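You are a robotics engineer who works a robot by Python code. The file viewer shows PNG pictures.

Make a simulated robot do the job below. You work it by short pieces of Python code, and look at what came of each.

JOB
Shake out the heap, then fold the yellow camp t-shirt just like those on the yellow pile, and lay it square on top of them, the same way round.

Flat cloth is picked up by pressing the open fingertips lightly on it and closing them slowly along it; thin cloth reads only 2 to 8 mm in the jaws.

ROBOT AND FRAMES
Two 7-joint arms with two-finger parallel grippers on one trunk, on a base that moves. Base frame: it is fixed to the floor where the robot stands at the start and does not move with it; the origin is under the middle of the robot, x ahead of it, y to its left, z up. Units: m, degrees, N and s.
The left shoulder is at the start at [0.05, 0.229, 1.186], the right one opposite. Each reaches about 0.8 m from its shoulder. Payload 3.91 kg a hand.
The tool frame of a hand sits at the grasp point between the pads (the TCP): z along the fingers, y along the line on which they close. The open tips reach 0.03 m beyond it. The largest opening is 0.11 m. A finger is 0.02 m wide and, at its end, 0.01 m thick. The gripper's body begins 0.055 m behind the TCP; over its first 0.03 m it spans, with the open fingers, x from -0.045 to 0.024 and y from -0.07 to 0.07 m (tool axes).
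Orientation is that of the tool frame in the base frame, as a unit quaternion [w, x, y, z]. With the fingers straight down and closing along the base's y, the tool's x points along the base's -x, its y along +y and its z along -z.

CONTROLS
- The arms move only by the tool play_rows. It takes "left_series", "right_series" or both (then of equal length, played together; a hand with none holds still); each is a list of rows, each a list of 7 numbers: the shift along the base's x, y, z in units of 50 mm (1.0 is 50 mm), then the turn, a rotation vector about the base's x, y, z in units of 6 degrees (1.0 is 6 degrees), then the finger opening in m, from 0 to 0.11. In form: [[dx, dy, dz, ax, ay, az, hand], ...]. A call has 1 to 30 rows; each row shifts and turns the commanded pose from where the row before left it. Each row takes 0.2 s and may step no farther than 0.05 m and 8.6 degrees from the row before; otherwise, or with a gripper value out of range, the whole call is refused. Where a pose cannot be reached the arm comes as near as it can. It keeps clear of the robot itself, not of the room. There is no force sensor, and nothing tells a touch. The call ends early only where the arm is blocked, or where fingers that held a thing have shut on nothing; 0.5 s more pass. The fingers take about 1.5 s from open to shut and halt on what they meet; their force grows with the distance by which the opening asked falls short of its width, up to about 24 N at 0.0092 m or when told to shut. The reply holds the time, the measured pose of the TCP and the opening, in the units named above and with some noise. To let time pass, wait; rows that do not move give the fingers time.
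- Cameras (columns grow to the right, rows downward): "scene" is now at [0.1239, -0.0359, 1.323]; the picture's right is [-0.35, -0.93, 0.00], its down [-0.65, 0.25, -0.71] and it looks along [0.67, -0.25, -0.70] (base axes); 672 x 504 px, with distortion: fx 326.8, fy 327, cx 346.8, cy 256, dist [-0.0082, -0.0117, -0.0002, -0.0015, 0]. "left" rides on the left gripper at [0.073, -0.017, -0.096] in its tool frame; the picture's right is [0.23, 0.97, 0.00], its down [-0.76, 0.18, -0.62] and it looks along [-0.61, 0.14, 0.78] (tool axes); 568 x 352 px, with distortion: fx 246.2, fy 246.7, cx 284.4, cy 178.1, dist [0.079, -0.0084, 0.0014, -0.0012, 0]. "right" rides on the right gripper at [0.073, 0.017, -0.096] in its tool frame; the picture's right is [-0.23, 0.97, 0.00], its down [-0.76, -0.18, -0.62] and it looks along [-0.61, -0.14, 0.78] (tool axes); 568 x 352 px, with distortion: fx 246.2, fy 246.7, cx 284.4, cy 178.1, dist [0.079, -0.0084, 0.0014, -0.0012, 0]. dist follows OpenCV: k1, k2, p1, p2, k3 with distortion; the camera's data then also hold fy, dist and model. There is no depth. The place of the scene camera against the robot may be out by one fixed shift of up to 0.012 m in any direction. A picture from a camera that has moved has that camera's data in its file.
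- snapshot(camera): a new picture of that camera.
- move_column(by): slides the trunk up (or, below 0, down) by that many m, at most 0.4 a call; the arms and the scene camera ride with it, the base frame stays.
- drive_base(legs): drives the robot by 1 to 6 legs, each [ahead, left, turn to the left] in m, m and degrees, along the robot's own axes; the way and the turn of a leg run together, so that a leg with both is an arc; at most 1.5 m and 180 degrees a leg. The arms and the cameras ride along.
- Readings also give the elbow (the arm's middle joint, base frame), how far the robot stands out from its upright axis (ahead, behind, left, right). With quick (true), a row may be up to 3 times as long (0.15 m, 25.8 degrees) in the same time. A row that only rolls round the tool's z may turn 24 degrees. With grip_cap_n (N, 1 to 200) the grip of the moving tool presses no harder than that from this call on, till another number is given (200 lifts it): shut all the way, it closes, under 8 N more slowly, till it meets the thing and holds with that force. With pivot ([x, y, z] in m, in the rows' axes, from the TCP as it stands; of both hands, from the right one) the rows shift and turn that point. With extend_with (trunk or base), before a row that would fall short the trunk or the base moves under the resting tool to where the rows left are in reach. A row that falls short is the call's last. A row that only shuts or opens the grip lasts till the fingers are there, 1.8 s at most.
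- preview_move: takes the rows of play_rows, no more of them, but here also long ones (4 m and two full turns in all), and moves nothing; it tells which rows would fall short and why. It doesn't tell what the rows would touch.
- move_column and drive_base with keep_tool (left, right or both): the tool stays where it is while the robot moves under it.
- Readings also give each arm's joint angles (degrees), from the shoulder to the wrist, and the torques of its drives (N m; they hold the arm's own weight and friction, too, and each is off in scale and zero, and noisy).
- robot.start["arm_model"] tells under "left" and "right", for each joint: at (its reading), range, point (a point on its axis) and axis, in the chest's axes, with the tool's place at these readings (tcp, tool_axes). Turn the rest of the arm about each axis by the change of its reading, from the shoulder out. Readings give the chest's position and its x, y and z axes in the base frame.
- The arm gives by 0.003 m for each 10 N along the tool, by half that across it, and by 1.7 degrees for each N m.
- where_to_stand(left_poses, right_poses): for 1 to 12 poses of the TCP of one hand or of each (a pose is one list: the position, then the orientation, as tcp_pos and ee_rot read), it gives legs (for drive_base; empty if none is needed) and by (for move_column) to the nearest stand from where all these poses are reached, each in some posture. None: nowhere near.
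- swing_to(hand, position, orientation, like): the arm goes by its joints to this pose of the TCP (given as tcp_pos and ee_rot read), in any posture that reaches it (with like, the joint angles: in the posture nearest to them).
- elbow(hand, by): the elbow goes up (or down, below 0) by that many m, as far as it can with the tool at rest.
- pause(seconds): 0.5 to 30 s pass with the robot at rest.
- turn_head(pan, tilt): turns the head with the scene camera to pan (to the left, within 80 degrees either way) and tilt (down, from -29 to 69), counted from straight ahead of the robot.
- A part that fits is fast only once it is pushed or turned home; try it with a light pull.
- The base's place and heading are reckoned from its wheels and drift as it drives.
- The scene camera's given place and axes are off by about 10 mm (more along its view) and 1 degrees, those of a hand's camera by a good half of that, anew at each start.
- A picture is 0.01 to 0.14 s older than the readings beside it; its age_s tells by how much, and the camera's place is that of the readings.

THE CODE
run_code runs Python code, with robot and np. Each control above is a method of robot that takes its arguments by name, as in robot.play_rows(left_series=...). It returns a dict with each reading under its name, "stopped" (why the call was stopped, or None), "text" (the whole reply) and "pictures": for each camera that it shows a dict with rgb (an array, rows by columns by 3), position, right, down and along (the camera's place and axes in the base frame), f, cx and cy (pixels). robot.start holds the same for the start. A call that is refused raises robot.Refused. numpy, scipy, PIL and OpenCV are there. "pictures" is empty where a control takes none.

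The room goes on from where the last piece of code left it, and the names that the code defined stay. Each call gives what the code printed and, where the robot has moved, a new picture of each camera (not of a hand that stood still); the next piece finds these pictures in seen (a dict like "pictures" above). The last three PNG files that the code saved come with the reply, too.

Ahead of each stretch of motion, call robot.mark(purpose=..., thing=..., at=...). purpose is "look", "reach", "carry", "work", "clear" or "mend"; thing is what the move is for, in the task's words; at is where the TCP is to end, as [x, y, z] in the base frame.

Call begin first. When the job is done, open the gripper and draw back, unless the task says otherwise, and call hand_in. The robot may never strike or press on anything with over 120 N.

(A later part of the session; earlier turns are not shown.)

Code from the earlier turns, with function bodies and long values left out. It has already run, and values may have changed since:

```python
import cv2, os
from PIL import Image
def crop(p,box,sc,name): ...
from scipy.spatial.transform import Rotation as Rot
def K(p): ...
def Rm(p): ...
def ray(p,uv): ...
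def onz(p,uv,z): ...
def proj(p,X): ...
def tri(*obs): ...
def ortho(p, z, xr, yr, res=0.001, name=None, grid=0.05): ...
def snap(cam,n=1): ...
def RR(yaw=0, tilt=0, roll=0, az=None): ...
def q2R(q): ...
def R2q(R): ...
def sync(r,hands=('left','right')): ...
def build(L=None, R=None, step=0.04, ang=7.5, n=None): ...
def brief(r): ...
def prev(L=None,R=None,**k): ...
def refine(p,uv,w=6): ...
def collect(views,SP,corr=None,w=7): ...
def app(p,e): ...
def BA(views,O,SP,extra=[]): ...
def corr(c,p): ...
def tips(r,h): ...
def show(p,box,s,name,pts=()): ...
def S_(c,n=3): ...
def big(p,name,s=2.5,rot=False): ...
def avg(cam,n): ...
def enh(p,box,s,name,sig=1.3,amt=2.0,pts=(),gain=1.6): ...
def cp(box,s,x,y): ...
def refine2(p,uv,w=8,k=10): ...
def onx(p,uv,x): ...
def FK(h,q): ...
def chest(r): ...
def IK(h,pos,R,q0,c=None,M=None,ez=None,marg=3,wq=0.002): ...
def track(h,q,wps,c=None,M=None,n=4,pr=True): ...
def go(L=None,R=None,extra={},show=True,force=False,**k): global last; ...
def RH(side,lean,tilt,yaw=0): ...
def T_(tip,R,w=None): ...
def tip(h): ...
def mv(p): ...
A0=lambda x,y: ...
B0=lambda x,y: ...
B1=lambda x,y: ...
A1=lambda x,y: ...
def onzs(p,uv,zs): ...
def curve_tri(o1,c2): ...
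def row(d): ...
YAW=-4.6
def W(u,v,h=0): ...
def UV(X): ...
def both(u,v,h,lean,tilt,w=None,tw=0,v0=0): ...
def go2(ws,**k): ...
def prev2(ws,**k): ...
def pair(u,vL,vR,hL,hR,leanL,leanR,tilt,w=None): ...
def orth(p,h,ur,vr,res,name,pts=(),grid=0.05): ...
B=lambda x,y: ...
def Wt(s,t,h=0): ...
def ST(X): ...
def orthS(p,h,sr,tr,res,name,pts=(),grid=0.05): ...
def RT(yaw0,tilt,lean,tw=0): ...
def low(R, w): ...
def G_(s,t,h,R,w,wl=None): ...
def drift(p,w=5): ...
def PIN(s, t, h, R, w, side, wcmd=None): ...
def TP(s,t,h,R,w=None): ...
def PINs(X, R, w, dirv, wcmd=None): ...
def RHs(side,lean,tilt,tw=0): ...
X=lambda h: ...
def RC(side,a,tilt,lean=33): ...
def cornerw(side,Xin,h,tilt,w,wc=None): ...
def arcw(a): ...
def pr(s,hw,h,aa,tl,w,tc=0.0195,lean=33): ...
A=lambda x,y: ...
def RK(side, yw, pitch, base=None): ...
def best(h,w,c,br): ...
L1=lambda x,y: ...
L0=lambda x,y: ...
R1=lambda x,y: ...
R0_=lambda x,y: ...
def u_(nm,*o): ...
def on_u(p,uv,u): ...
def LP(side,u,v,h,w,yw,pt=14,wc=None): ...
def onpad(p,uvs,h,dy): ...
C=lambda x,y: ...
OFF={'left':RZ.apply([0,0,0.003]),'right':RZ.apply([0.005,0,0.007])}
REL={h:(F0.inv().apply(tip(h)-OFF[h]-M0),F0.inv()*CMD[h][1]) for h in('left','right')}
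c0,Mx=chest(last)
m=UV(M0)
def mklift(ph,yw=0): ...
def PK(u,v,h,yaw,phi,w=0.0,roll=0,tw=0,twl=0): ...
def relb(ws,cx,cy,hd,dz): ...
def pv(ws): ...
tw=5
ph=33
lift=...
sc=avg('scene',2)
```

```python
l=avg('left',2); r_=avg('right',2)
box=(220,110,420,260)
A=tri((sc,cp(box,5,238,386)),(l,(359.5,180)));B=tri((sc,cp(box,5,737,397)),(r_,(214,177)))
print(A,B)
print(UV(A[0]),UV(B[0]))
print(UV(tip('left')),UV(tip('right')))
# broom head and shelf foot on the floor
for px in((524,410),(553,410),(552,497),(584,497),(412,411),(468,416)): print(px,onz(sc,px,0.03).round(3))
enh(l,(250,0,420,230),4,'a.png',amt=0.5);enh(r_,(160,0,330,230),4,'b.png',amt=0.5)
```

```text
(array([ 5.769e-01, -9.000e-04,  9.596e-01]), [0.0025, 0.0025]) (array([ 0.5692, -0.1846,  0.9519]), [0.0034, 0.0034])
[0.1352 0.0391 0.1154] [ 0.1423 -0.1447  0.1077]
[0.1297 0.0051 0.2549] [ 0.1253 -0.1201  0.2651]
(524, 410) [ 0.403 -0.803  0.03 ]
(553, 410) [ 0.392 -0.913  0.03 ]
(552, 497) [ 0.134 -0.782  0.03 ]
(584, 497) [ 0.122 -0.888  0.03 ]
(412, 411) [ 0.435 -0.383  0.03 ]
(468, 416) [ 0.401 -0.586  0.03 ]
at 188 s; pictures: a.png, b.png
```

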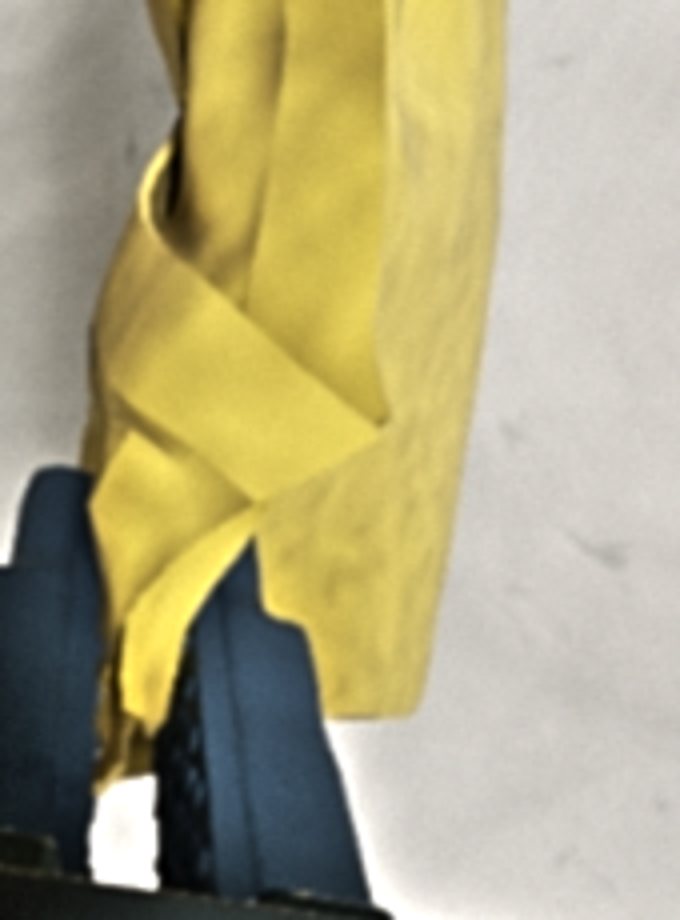

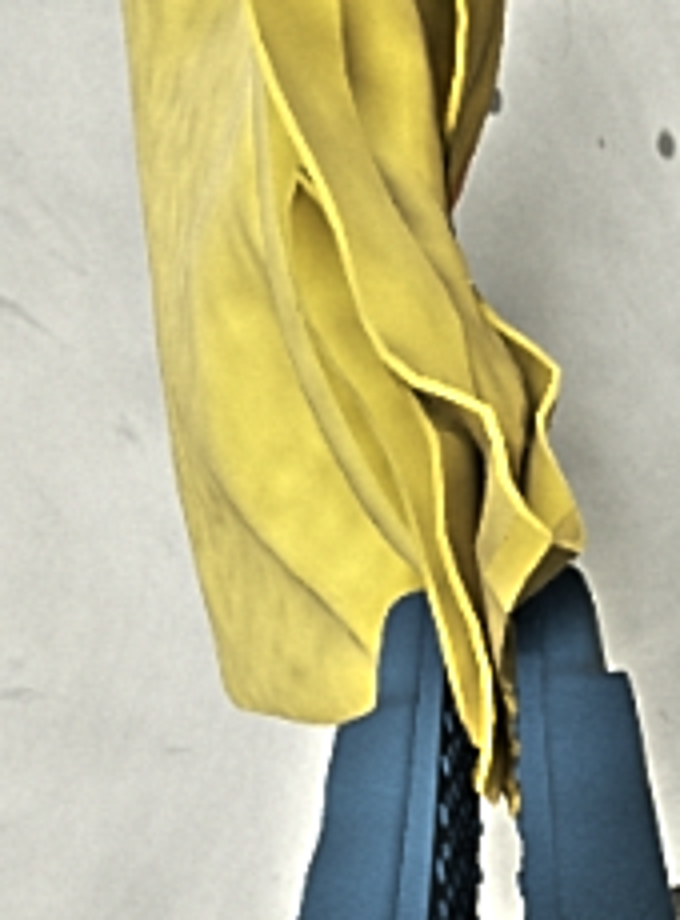

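```python
robot.mark(purpose='carry',thing='folded yellow camp t-shirt',at=[float(x) for x in W(0.138,-0.443,0.06)])
r=robot.drive_base(legs=[[0.07,-0.32,0]]);last=r;sync(r);brief(r)
print(r['text'][:200])
sc=avg('scene',3)
orth(sc,0.04,(0.03,0.37),(-0.61,-0.27),0.0004,'a.png')
big(sc,'b.png',2)
print(UV(tip('left')),UV(tip('right')))
```

```text
t 191.2 stopped None
left [0.6253, -0.3469, 1.1191] err [0. 0. 0.] rot err 0.0 w 0.0095 q [53.5, 5.3, -12.5, 91.5, -137.1, 95.4, -83.8] tq [13.43, 0.16, 1.15, 4.63, 0.33, -0.84, 0.15] elb [0.342, -0.1718, 1.017]
right [0.6055, -0.5007, 1.1287] err [0. 0. 0.] rot err 0.0 w 0.0081 q [56.0, 12.0, -25.5, 100.2, -141.4, 94.2, -61.6] tq [13.75, 1.23, 3.45, 3.64, -0.12, -0.61, 0.05] elb [0.3399, -0.7102, 1.0291]
base [0.0312, -0.4201, -0.5] chest [0.0298, -0.4229, 1.1849] out [0.62, 0.3, 0.3, 0.35]
time: 191.2
left_tcp_pos: [0.6253, -0.3469, 1.1191]
left_ee_rot: [0.064, -0.48, 0.77, -0.416]
left_width: 0.0095
left_joint angles: [53.5, 5.3, -12.5, 91.5, -137.1, 95.4, -83.8]
left_joint torques: [1
[ 0.2275 -0.318   0.2555] [ 0.2214 -0.4431  0.2644]
at 191 s; pictures: scene, right, left, a.png, b.png
```

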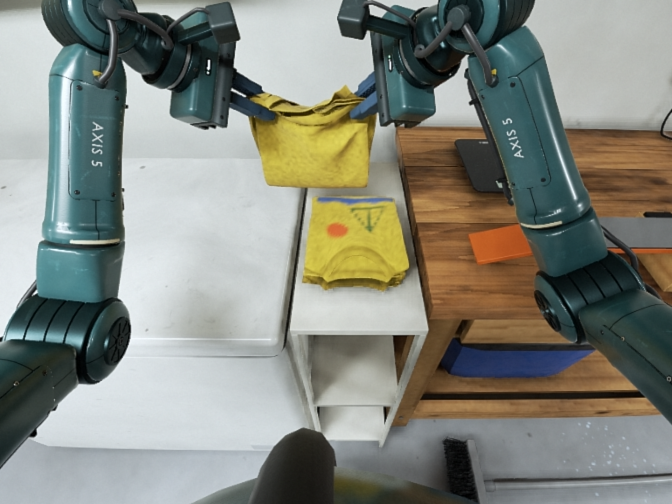

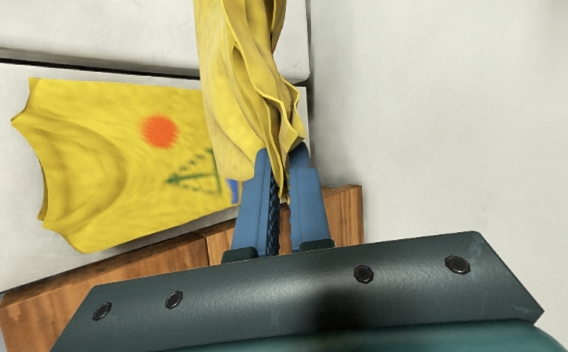

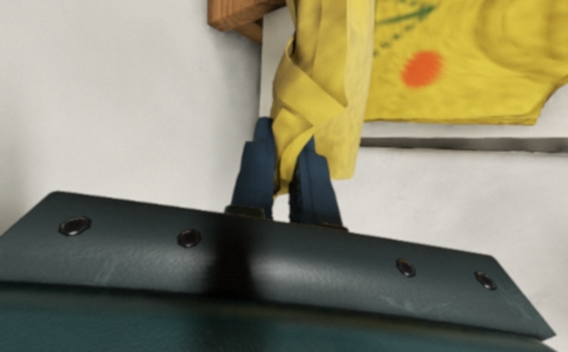

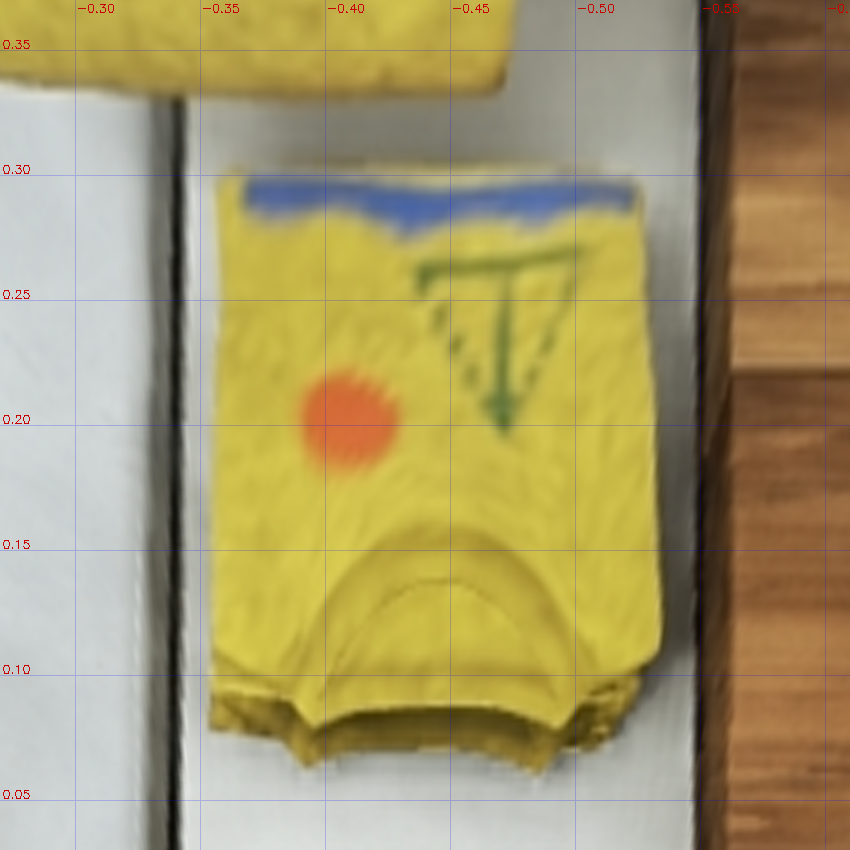

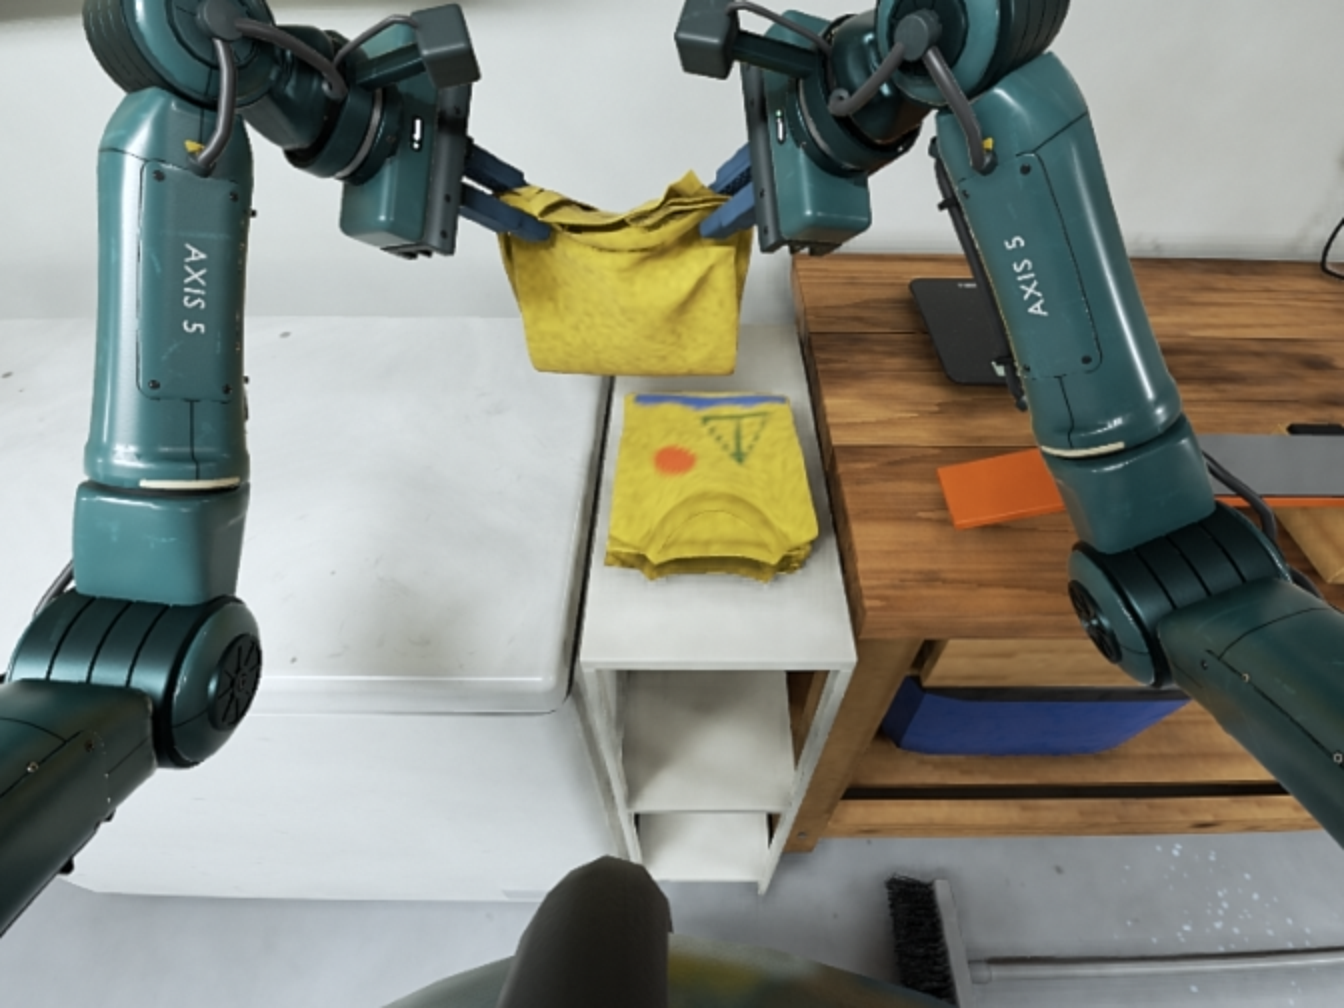

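```python
l=avg('left',2); r_=avg('right',2)
def blob(p,uv,rad=22):
    im=p['f32'];x,y=int(uv[0]),int(uv[1]);s=im[max(y-rad,0):y+rad,x-rad:x+rad]
    mk=(s[...,0]>1.45*s[...,1])&(s[...,0]>150);yy,xx=np.nonzero(mk);return (x-rad+xx.mean(),max(y-rad,0)+yy.mean())
ss,sr,sl=blob(sc,(337,230),14),blob(r_,(159,131),28),blob(l,(422,69),30)
for a,b in(((sc,ss),(r_,sr)),((sc,ss),(l,sl)),((l,sl),(r_,sr))):
    X,e=tri(a,b);print('sun',UV(X),e)
for nm,a,b in(('tent',(370,230),(168,181)),('ctipR',(388,281),(39,218)),('ctipL',(324.5,281),(12,122)),('shL',(304,269),(29,78)),('shR',(409,268),(80,252)),('seam',(411,223.5),(205,235)),('tabfar',(396,128),(361,185))):
    X,e=tri((sc,a),(r_,b));print(nm,UV(X),e)
big(r_,'a.png',2)
enh(sc,(280,170,540,350),4,'b.png',amt=0.5)
orth(r_,0.04,(0.03,0.37),(-0.61,-0.27),0.0004,'c.png')
```

```text
sun [ 0.2078 -0.411   0.0335] [0.0023, 0.0023]
sun [ 0.2034 -0.4081  0.0374] [0.0009, 0.0009]
sun [ 0.2086 -0.4125  0.0205] [0.0021, 0.0021]
tent [ 0.2067 -0.475   0.0343] [0.002, 0.002]
ctipR [ 0.0891 -0.4951  0.0279] [0.0024, 0.0024]
ctipL [ 0.0898 -0.3945  0.0272] [0.0045, 0.0045]
shL [ 0.1093 -0.3574  0.0352] [0.0029, 0.0029]
shR [ 0.1118 -0.5358  0.0354] [0.0006, 0.0006]
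seam [ 0.2483 -0.5657  0.0148] [0.0055, 0.0055]
tabfar [ 0.6969 -0.5832 -0.0128] [0.0025, 0.0025]
at 191 s; pictures: a.png, b.png, c.png
```

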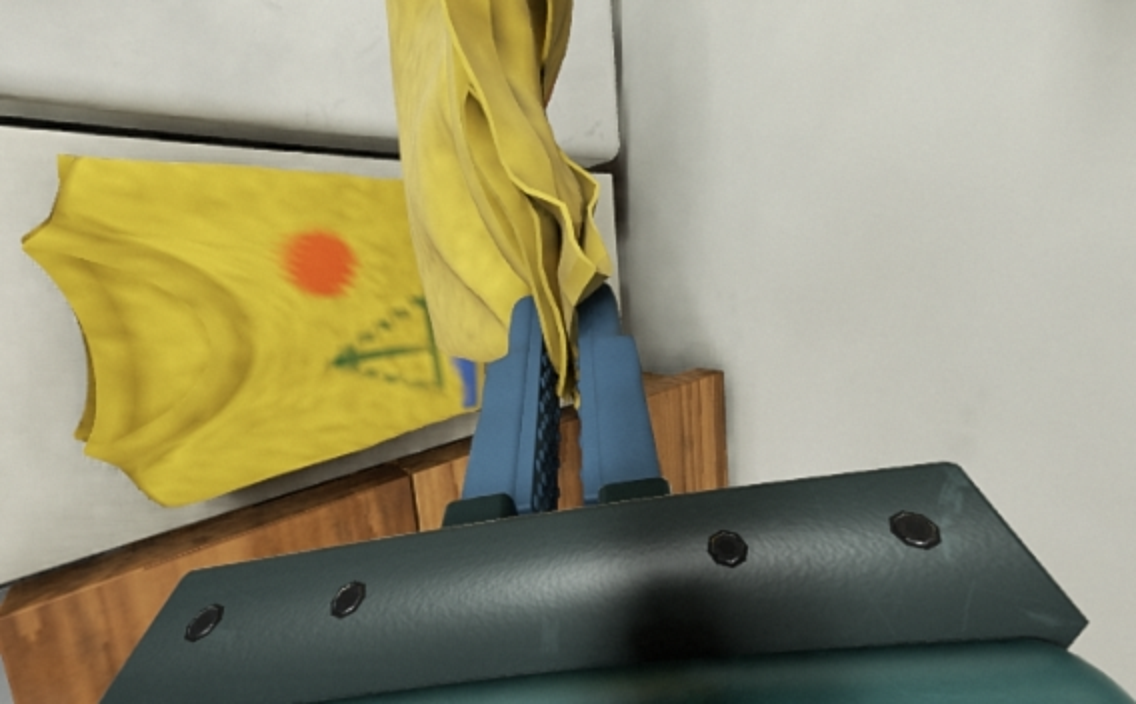

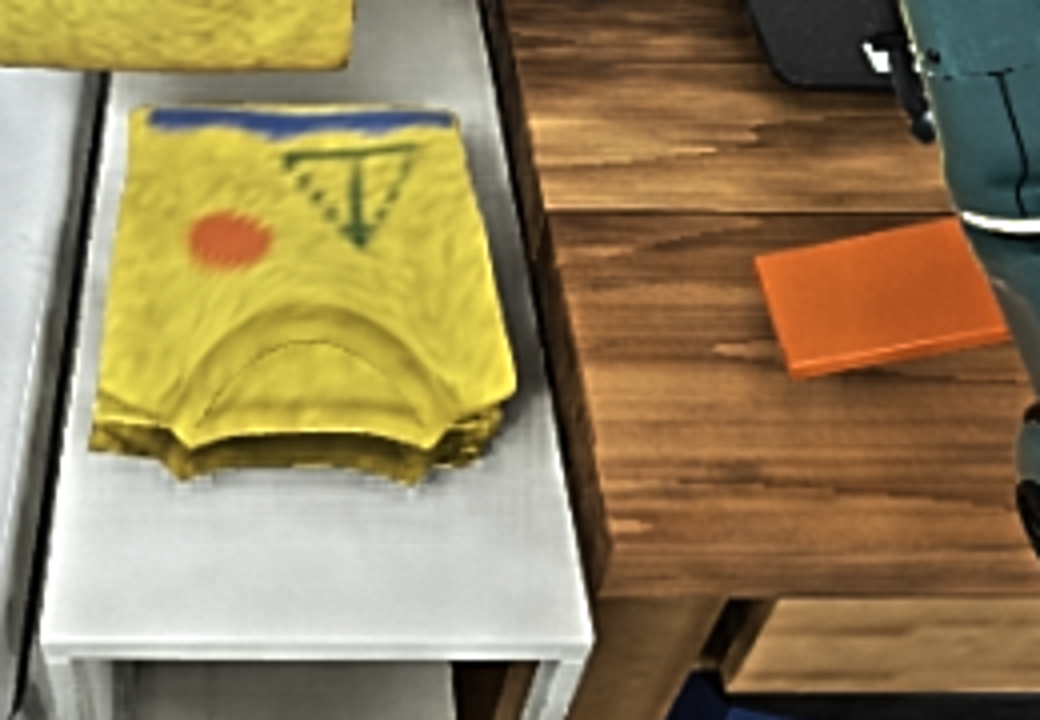

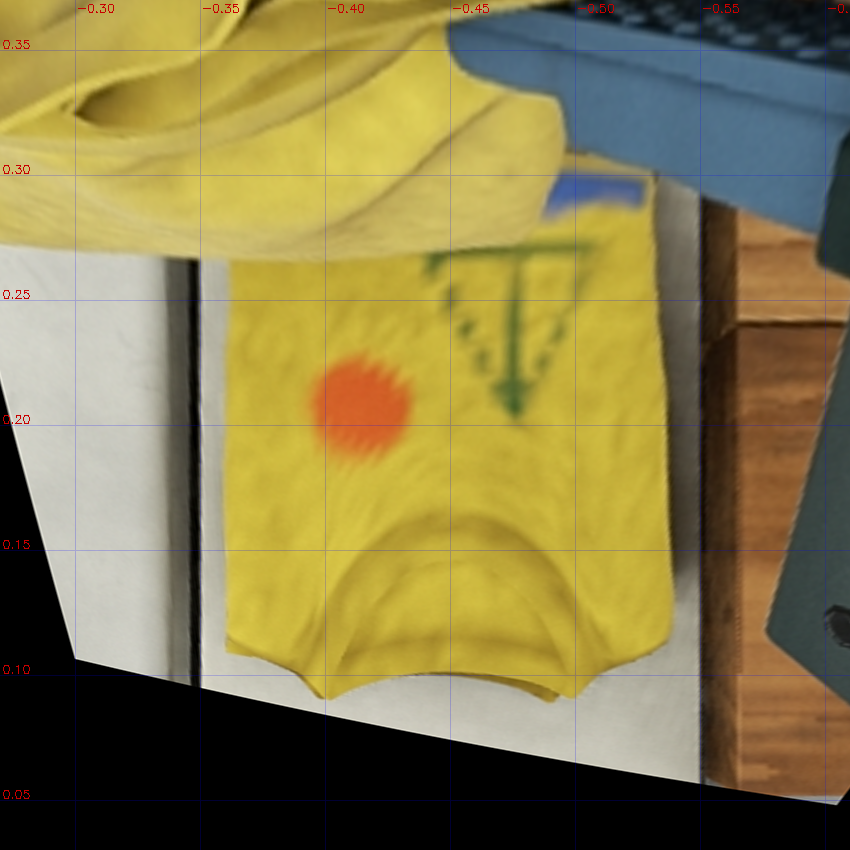

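```python
for nm,a,b in(('seam',(417,222.5),(206,236.5)),('seamlow',(412,234),(197,229)),('corner',(432.5,305),(-2,307)),('tabfar',(397.5,127.5),(361,185.5))):
    X,e=tri((sc,a),(r_,b));print(nm,UV(X),e)
enh(r_,(0,200,240,352),4,'a.png',amt=0.4,gain=1.3)
def body(p):
    return np.array([UV(p[0]+p[1].apply([x,y,z])) for x in(-0.045,0.024) for y in(-0.07,0.07) for z in(-0.055,-0.085)])
def ftips(p,w):
    return np.array([UV(p[0]+p[1].apply([x,y*(w/2+0.01),0.03])) for x in(-0.01,0.01) for y in(-1,1)])
for phi in(9,14,18,22):
    P=PK(0.143,-0.449,0.056,0.7,phi,tw=5)
    for i,s in enumerate(('left','right')):
        b=body(P[i]);f=ftips(P[i],0.012);o=UV(W(0,0,0)+OFF[s])
        print(phi,s,'body low',(b[b[:,2].argmin()]-o).round(3),'tip low',(f[f[:,2].argmin()]-o).round(3))
```

```text
seam [ 0.2513 -0.5745  0.0124] [0.0009, 0.0009]
seamlow [ 0.2492 -0.569  -0.0188] [0.0012, 0.0012]
corner [ 0.0487 -0.5701  0.0174] [0.0019, 0.0019]
tabfar [ 0.6988 -0.5864 -0.0132] [0.0008, 0.0008]
9 left body low [ 0.082 -0.295  0.017] tip low [ 0.148 -0.376  0.039]
9 right body low [ 0.067 -0.6    0.02 ] tip low [ 0.137 -0.522  0.041]
14 left body low [ 0.079 -0.295  0.023] tip low [ 0.146 -0.376  0.039]
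14 right body low [ 0.064 -0.6    0.027] tip low [ 0.136 -0.522  0.042]
18 left body low [ 0.077 -0.295  0.027] tip low [ 0.145 -0.376  0.039]
18 right body low [ 0.062 -0.6    0.033] tip low [ 0.135 -0.522  0.043]
22 left body low [ 0.075 -0.295  0.032] tip low [ 0.144 -0.376  0.039]
22 right body low [ 0.061 -0.6    0.039] tip low [ 0.134 -0.522  0.043]
at 191 s; pictures: a.png
```

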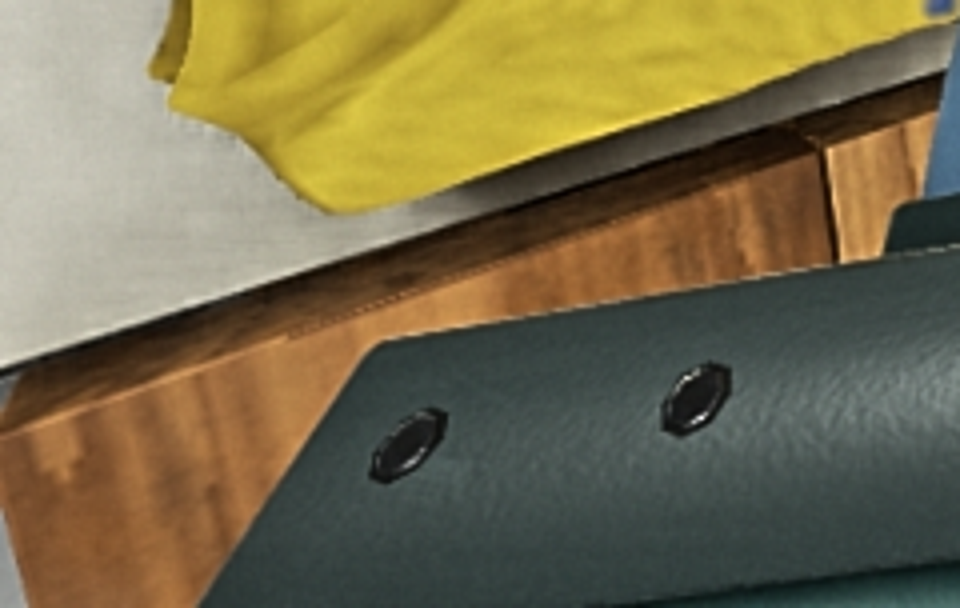

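```python
lay=[PK(0.28,-0.438,0.232,0,ph,tw=tw),PK(0.294,-0.448,0.203,0,ph,tw=tw),PK(0.282,-0.448,0.181,0,ph,tw=tw),PK(0.236,-0.448,0.165,0,31,tw=tw),PK(0.194,-0.449,0.136,0,27,tw=tw),PK(0.16,-0.449,0.096,0,22,tw=tw),PK(0.143,-0.449,0.057,0,18,tw=tw),PK(0.08,-0.449,0.065,0,18,tw=tw)]
print(pv(lay))
robot.mark(purpose='carry',thing='folded yellow camp t-shirt',at=[float(x) for x in W(0.143,-0.449,0.057)])
r=go2(lay[:2],n=[5,4])
sc=avg('scene',2);l=avg('left',2); r_=avg('right',2)
box=(270,110,450,300);enh(sc,box,5,'a.png',amt=0.6)
big(l,'b.png',2);big(r_,'c.png',2)
```

```text
every row is in reach
t 193.5 stopped None
left [0.6902, -0.4207, 1.0671] err [-0.6 -0.9  0.7] rot err 0.3 w 0.0095 q [58.1, -2.6, -18.4, 68.3, -142.1, 78.3, -89.3] tq [14.98, -1.46, 0.86, 5.1, 0.31, -0.86, 0.13] elb [0.3539, -0.2169, 1.0369]
right [0.672, -0.5746, 1.0778] err [-0.8 -0.6  0.5] rot err 0.3 w 0.0081 q [54.1, 17.4, -21.4, 85.0, -136.3, 82.1, -76.8] tq [15.1, 2.79, 3.57, 5.2, 0.01, -0.53, 0.07] elb [0.3299, -0.741, 1.025]
base [0.0312, -0.4203, -0.5] chest [0.0295, -0.4232, 1.1847] out [0.69, 0.3, 0.3, 0.38]
at 194 s; pictures: scene, right, left, a.png, b.png, c.png
```

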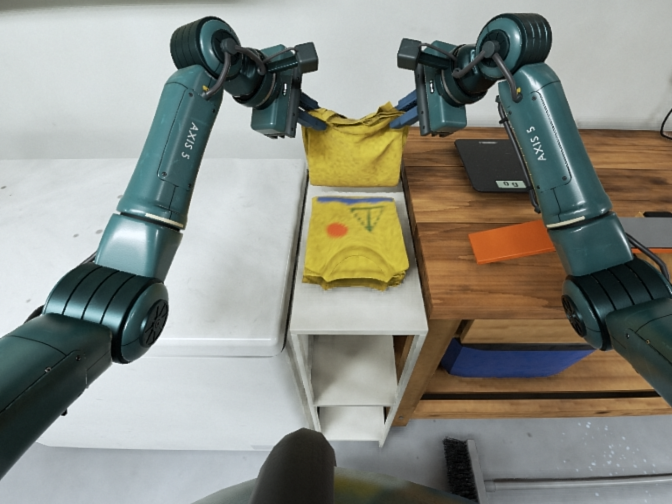

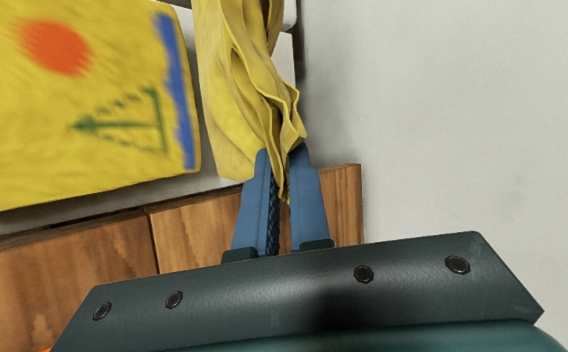

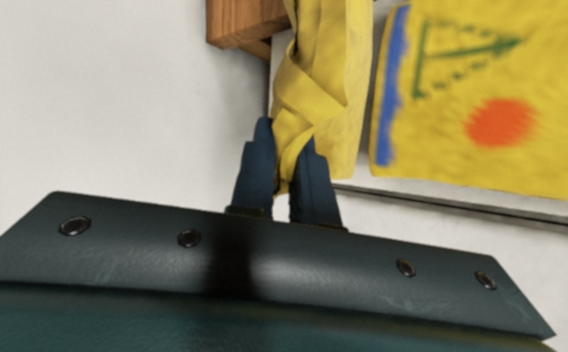

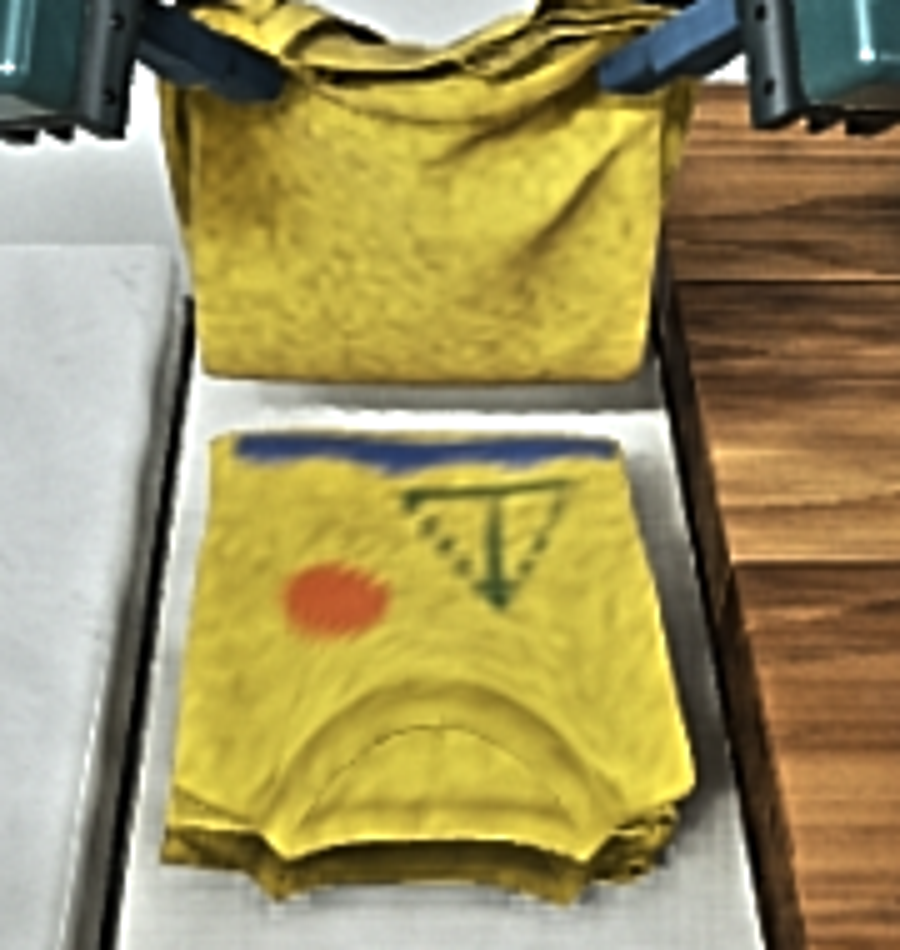

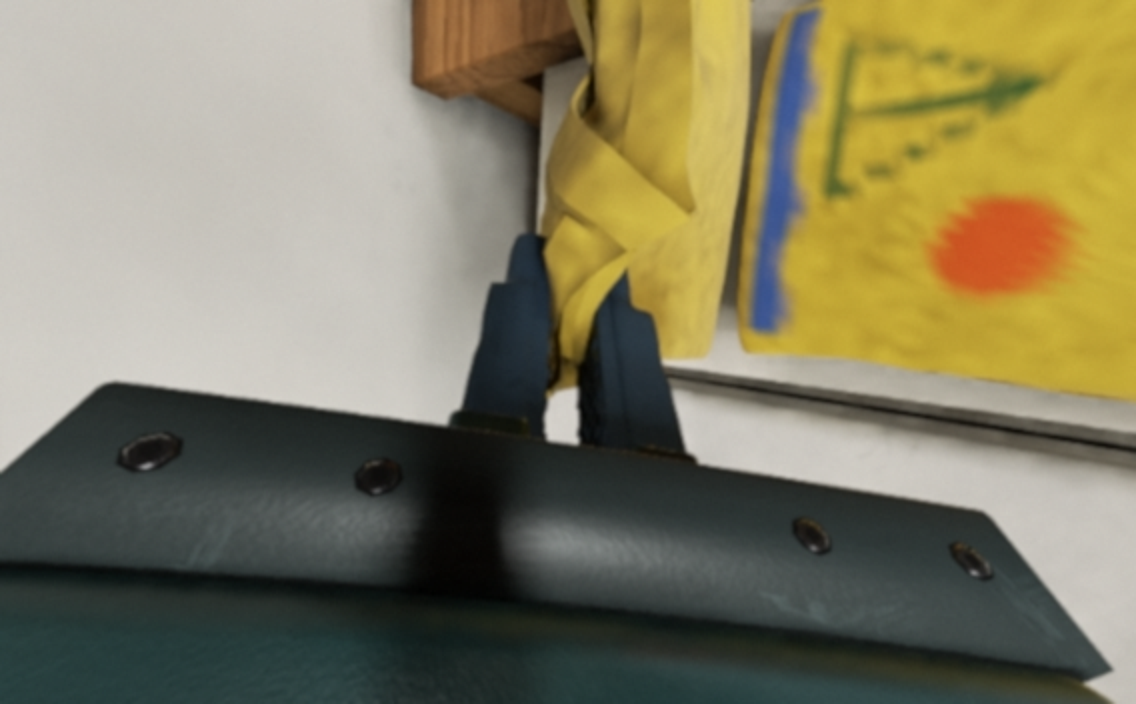

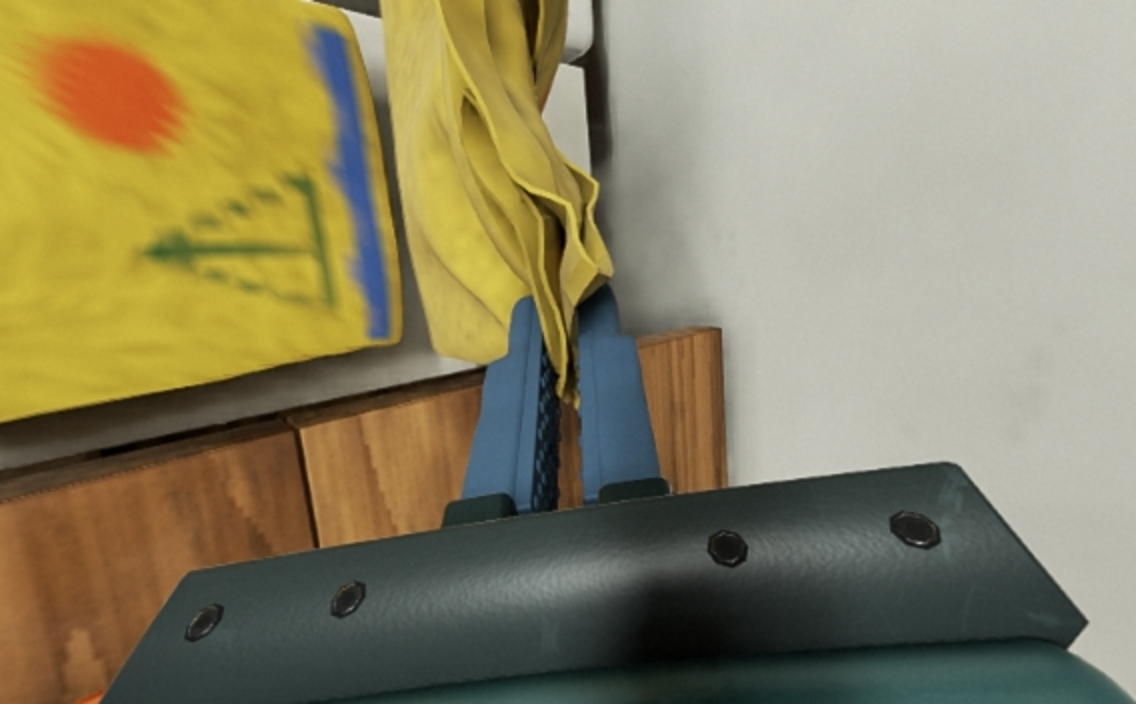

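```python
for nm,a,p,b in(('packL',(204,374),l,(708,356)),('packR',(640,378),r_,(437,353)),('pileL',(212,438),l,(743,349)),('pileR',(620,442),r_,(401,342)),('waveL',(236,443),l,(755,331)),('waveR',(614,447),r_,(387,339))):
    X,e=tri((sc,cp(box,5,*a)),(p,((b[0]-0.5)/2,(b[1]-0.5)/2)));print(nm,UV(X),e)
print(UV(tip('left')),UV(tip('right')))
```

```text
packL [ 0.3086 -0.3535  0.0646] [0.0011, 0.0011]
packR [ 0.3164 -0.5375  0.0573] [0.0021, 0.0021]
pileL [ 0.2996 -0.3561  0.0388] [0.0004, 0.0004]
pileR [ 0.3057 -0.5307  0.0321] [0.002, 0.002]
waveL [ 0.2935 -0.3666  0.0411] [0.0004, 0.0004]
waveR [ 0.2963 -0.5269  0.037 ] [0.0022, 0.0022]
[ 0.2987 -0.3854  0.2029] [ 0.2943 -0.5106  0.2131]
at 194 s; pictures: none, as the robot has not moved
```

```python
lay=[PK(0.281,-0.446,0.180,0,ph,tw=tw),PK(0.262,-0.446,0.169,0,ph,tw=tw),PK(0.228,-0.447,0.158,0,31,tw=tw),PK(0.188,-0.448,0.131,0,27,tw=tw),PK(0.156,-0.449,0.094,0,22,tw=tw),PK(0.141,-0.449,0.058,0,18,tw=tw)]
r=go2(lay[:3],n=[3,2,3])
sc=avg('scene',2);l=avg('left',2); r_=avg('right',2)
box=(270,110,450,300);enh(sc,box,5,'a.png',amt=0.6)
big(l,'b.png',2);big(r_,'c.png',2)
```

```text
t 196.1 stopped None
left [0.6235, -0.4144, 1.021] err [-1.  -0.9 -0. ] rot err 0.2 w 0.0095 q [42.0, 1.1, -20.6, 90.3, -145.1, 79.8, -85.0] tq [13.32, -1.53, 1.02, 5.31, 0.35, -0.73, 0.19] elb [0.3028, -0.1979, 0.967]
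right [0.6055, -0.5677, 1.0322] err [-0.8 -0.1  0.7] rot err 0.3 w 0.0081 q [39.4, 21.6, -20.7, 103.9, -139.1, 81.1, -71.8] tq [12.76, 3.31, 3.61, 4.45, 0.12, -0.61, 0.0] elb [0.2761, -0.761, 0.972]
base [0.0312, -0.4203, -0.5] chest [0.0297, -0.4233, 1.1853] out [0.62, 0.3, 0.3, 0.4]
at 196 s; pictures: scene, right, left, a.png, b.png, c.png
```

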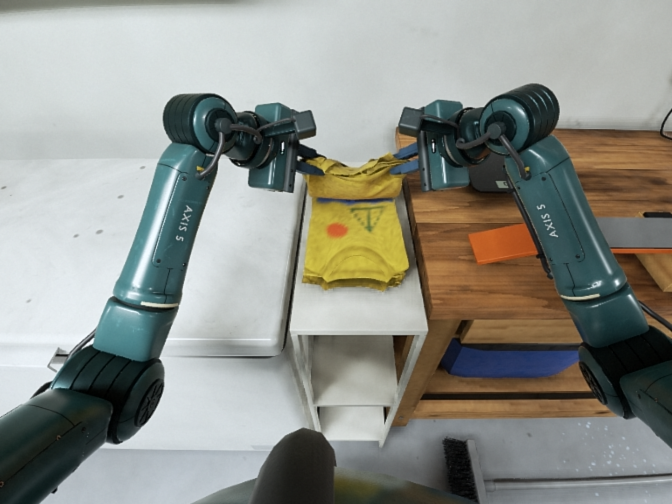

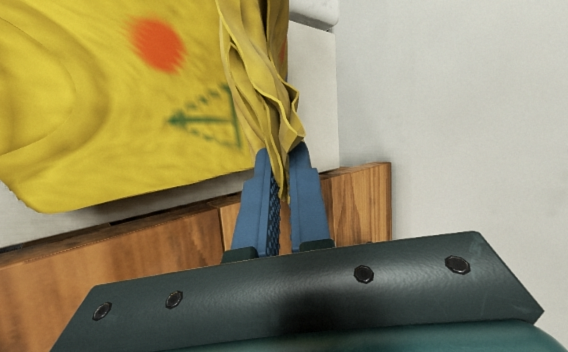

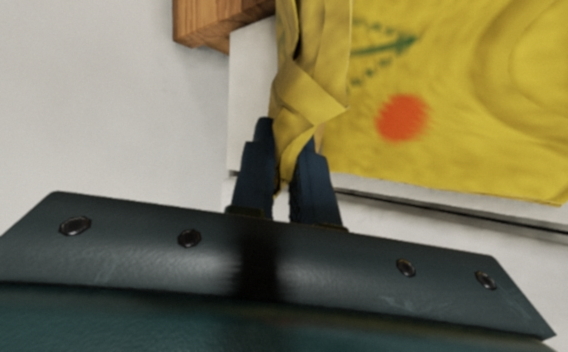

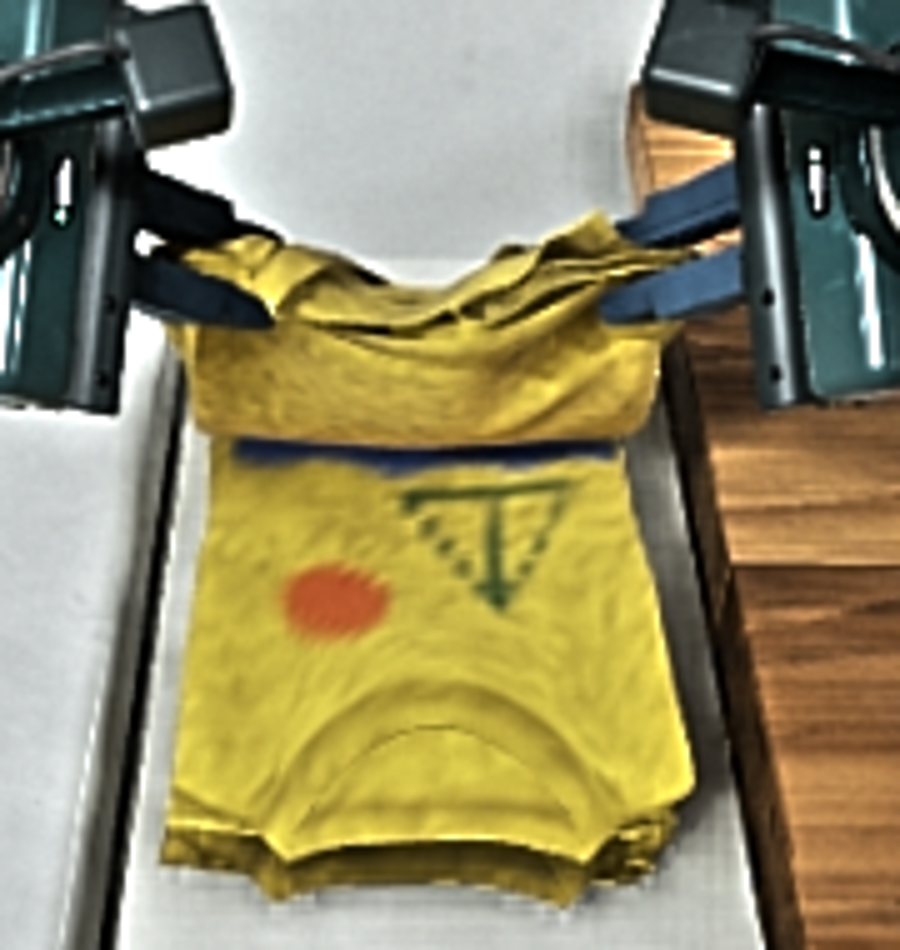

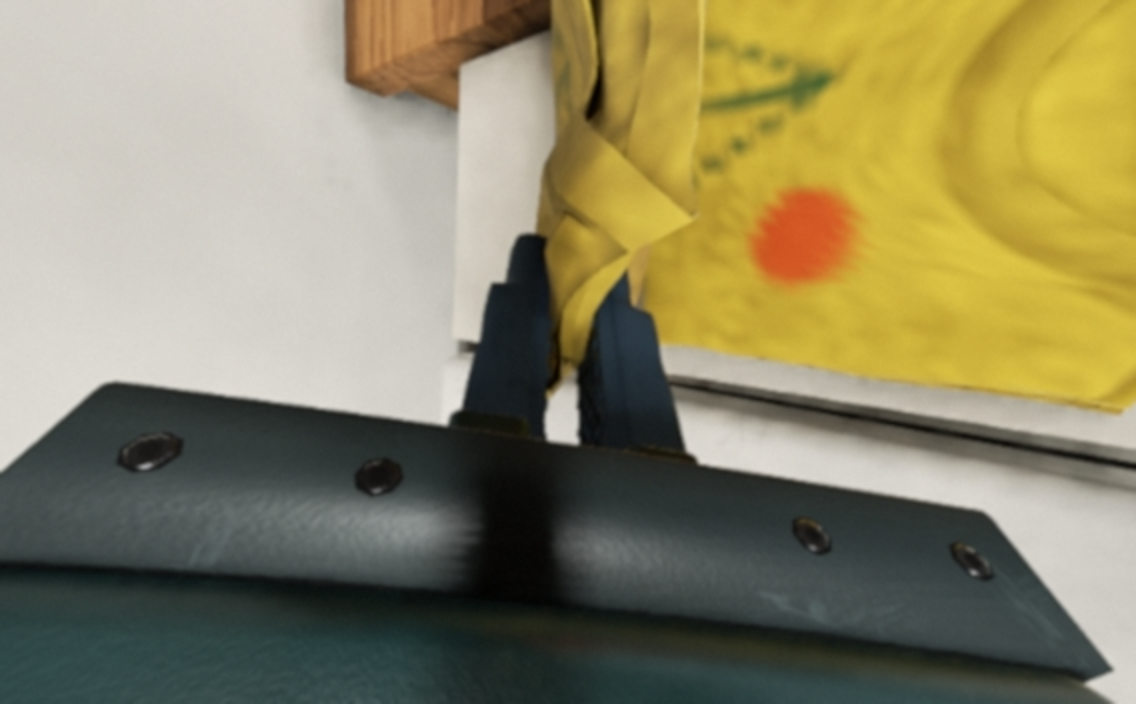

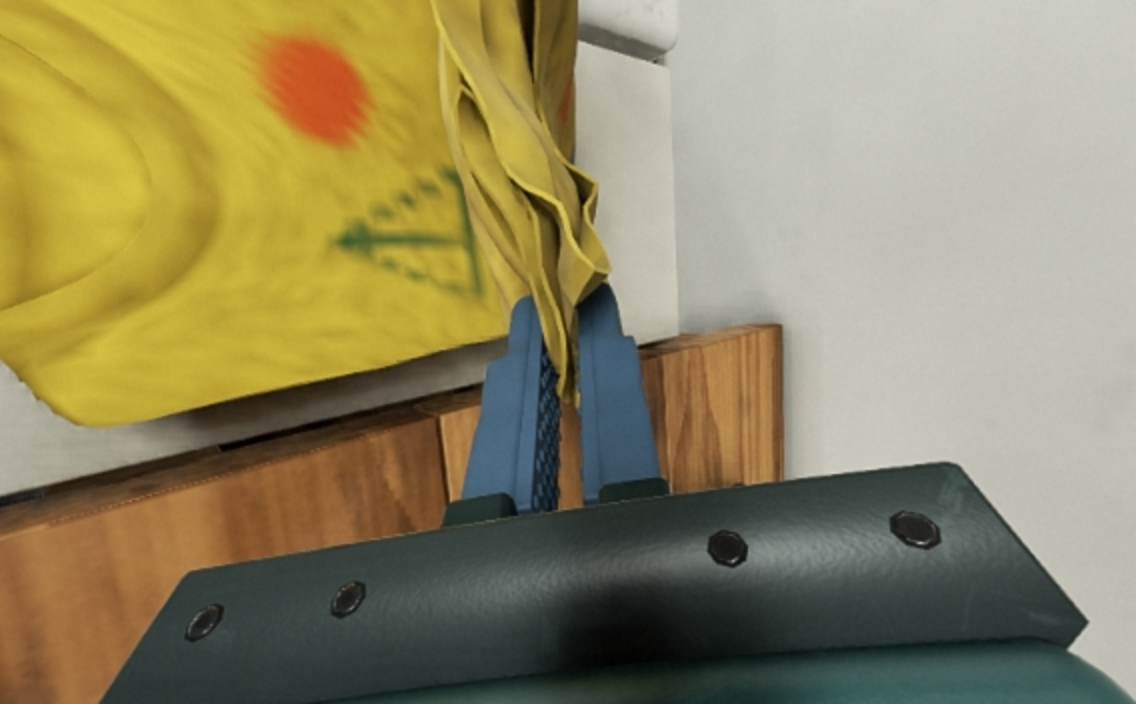

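```python
lay=[PK(0.188,-0.448,0.131,0,27,tw=tw),PK(0.157,-0.449,0.094,0,22,tw=tw),PK(0.144,-0.449,0.064,0,18,tw=tw)]
r=go2(lay,n=[3,3,3])
sc=avg('scene',3);l=avg('left',2); r_=avg('right',2)
box=(270,150,450,320);enh(sc,box,5,'a.png',amt=0.6)
orth(sc,0.055,(0.03,0.37),(-0.61,-0.27),0.0004,'b.png')
Image.fromarray(np.vstack([cv2.resize(l['rgb'],None,fx=1.6,fy=1.6,interpolation=cv2.INTER_CUBIC),cv2.resize(r_['rgb'],None,fx=1.6,fy=1.6,interpolation=cv2.INTER_CUBIC)])).save('c.png')
```

```text
t 198.6 stopped None
left [0.5364, -0.4088, 0.9241] err [-1.  -0.3  0.3] rot err 0.1 w 0.0092 q [14.1, 7.4, -24.9, 109.1, -153.3, 58.2, -91.3] tq [8.16, -1.04, 0.61, 6.07, 0.25, -0.87, 0.15] elb [0.1741, -0.164, 0.89]
right [0.5172, -0.5624, 0.9321] err [-0.8  0.1  0.4] rot err 0.3 w 0.0081 q [8.3, 26.5, -21.1, 121.4, -155.4, 56.3, -73.4] tq [7.03, 4.06, 3.25, 6.0, -0.11, -0.76, 0.03] elb [0.1358, -0.7851, 0.9099]
base [0.0312, -0.4203, -0.5] chest [0.0297, -0.4232, 1.1849] out [0.54, 0.3, 0.32, 0.43]
at 199 s; pictures: scene, right, left, a.png, b.png, c.png
```

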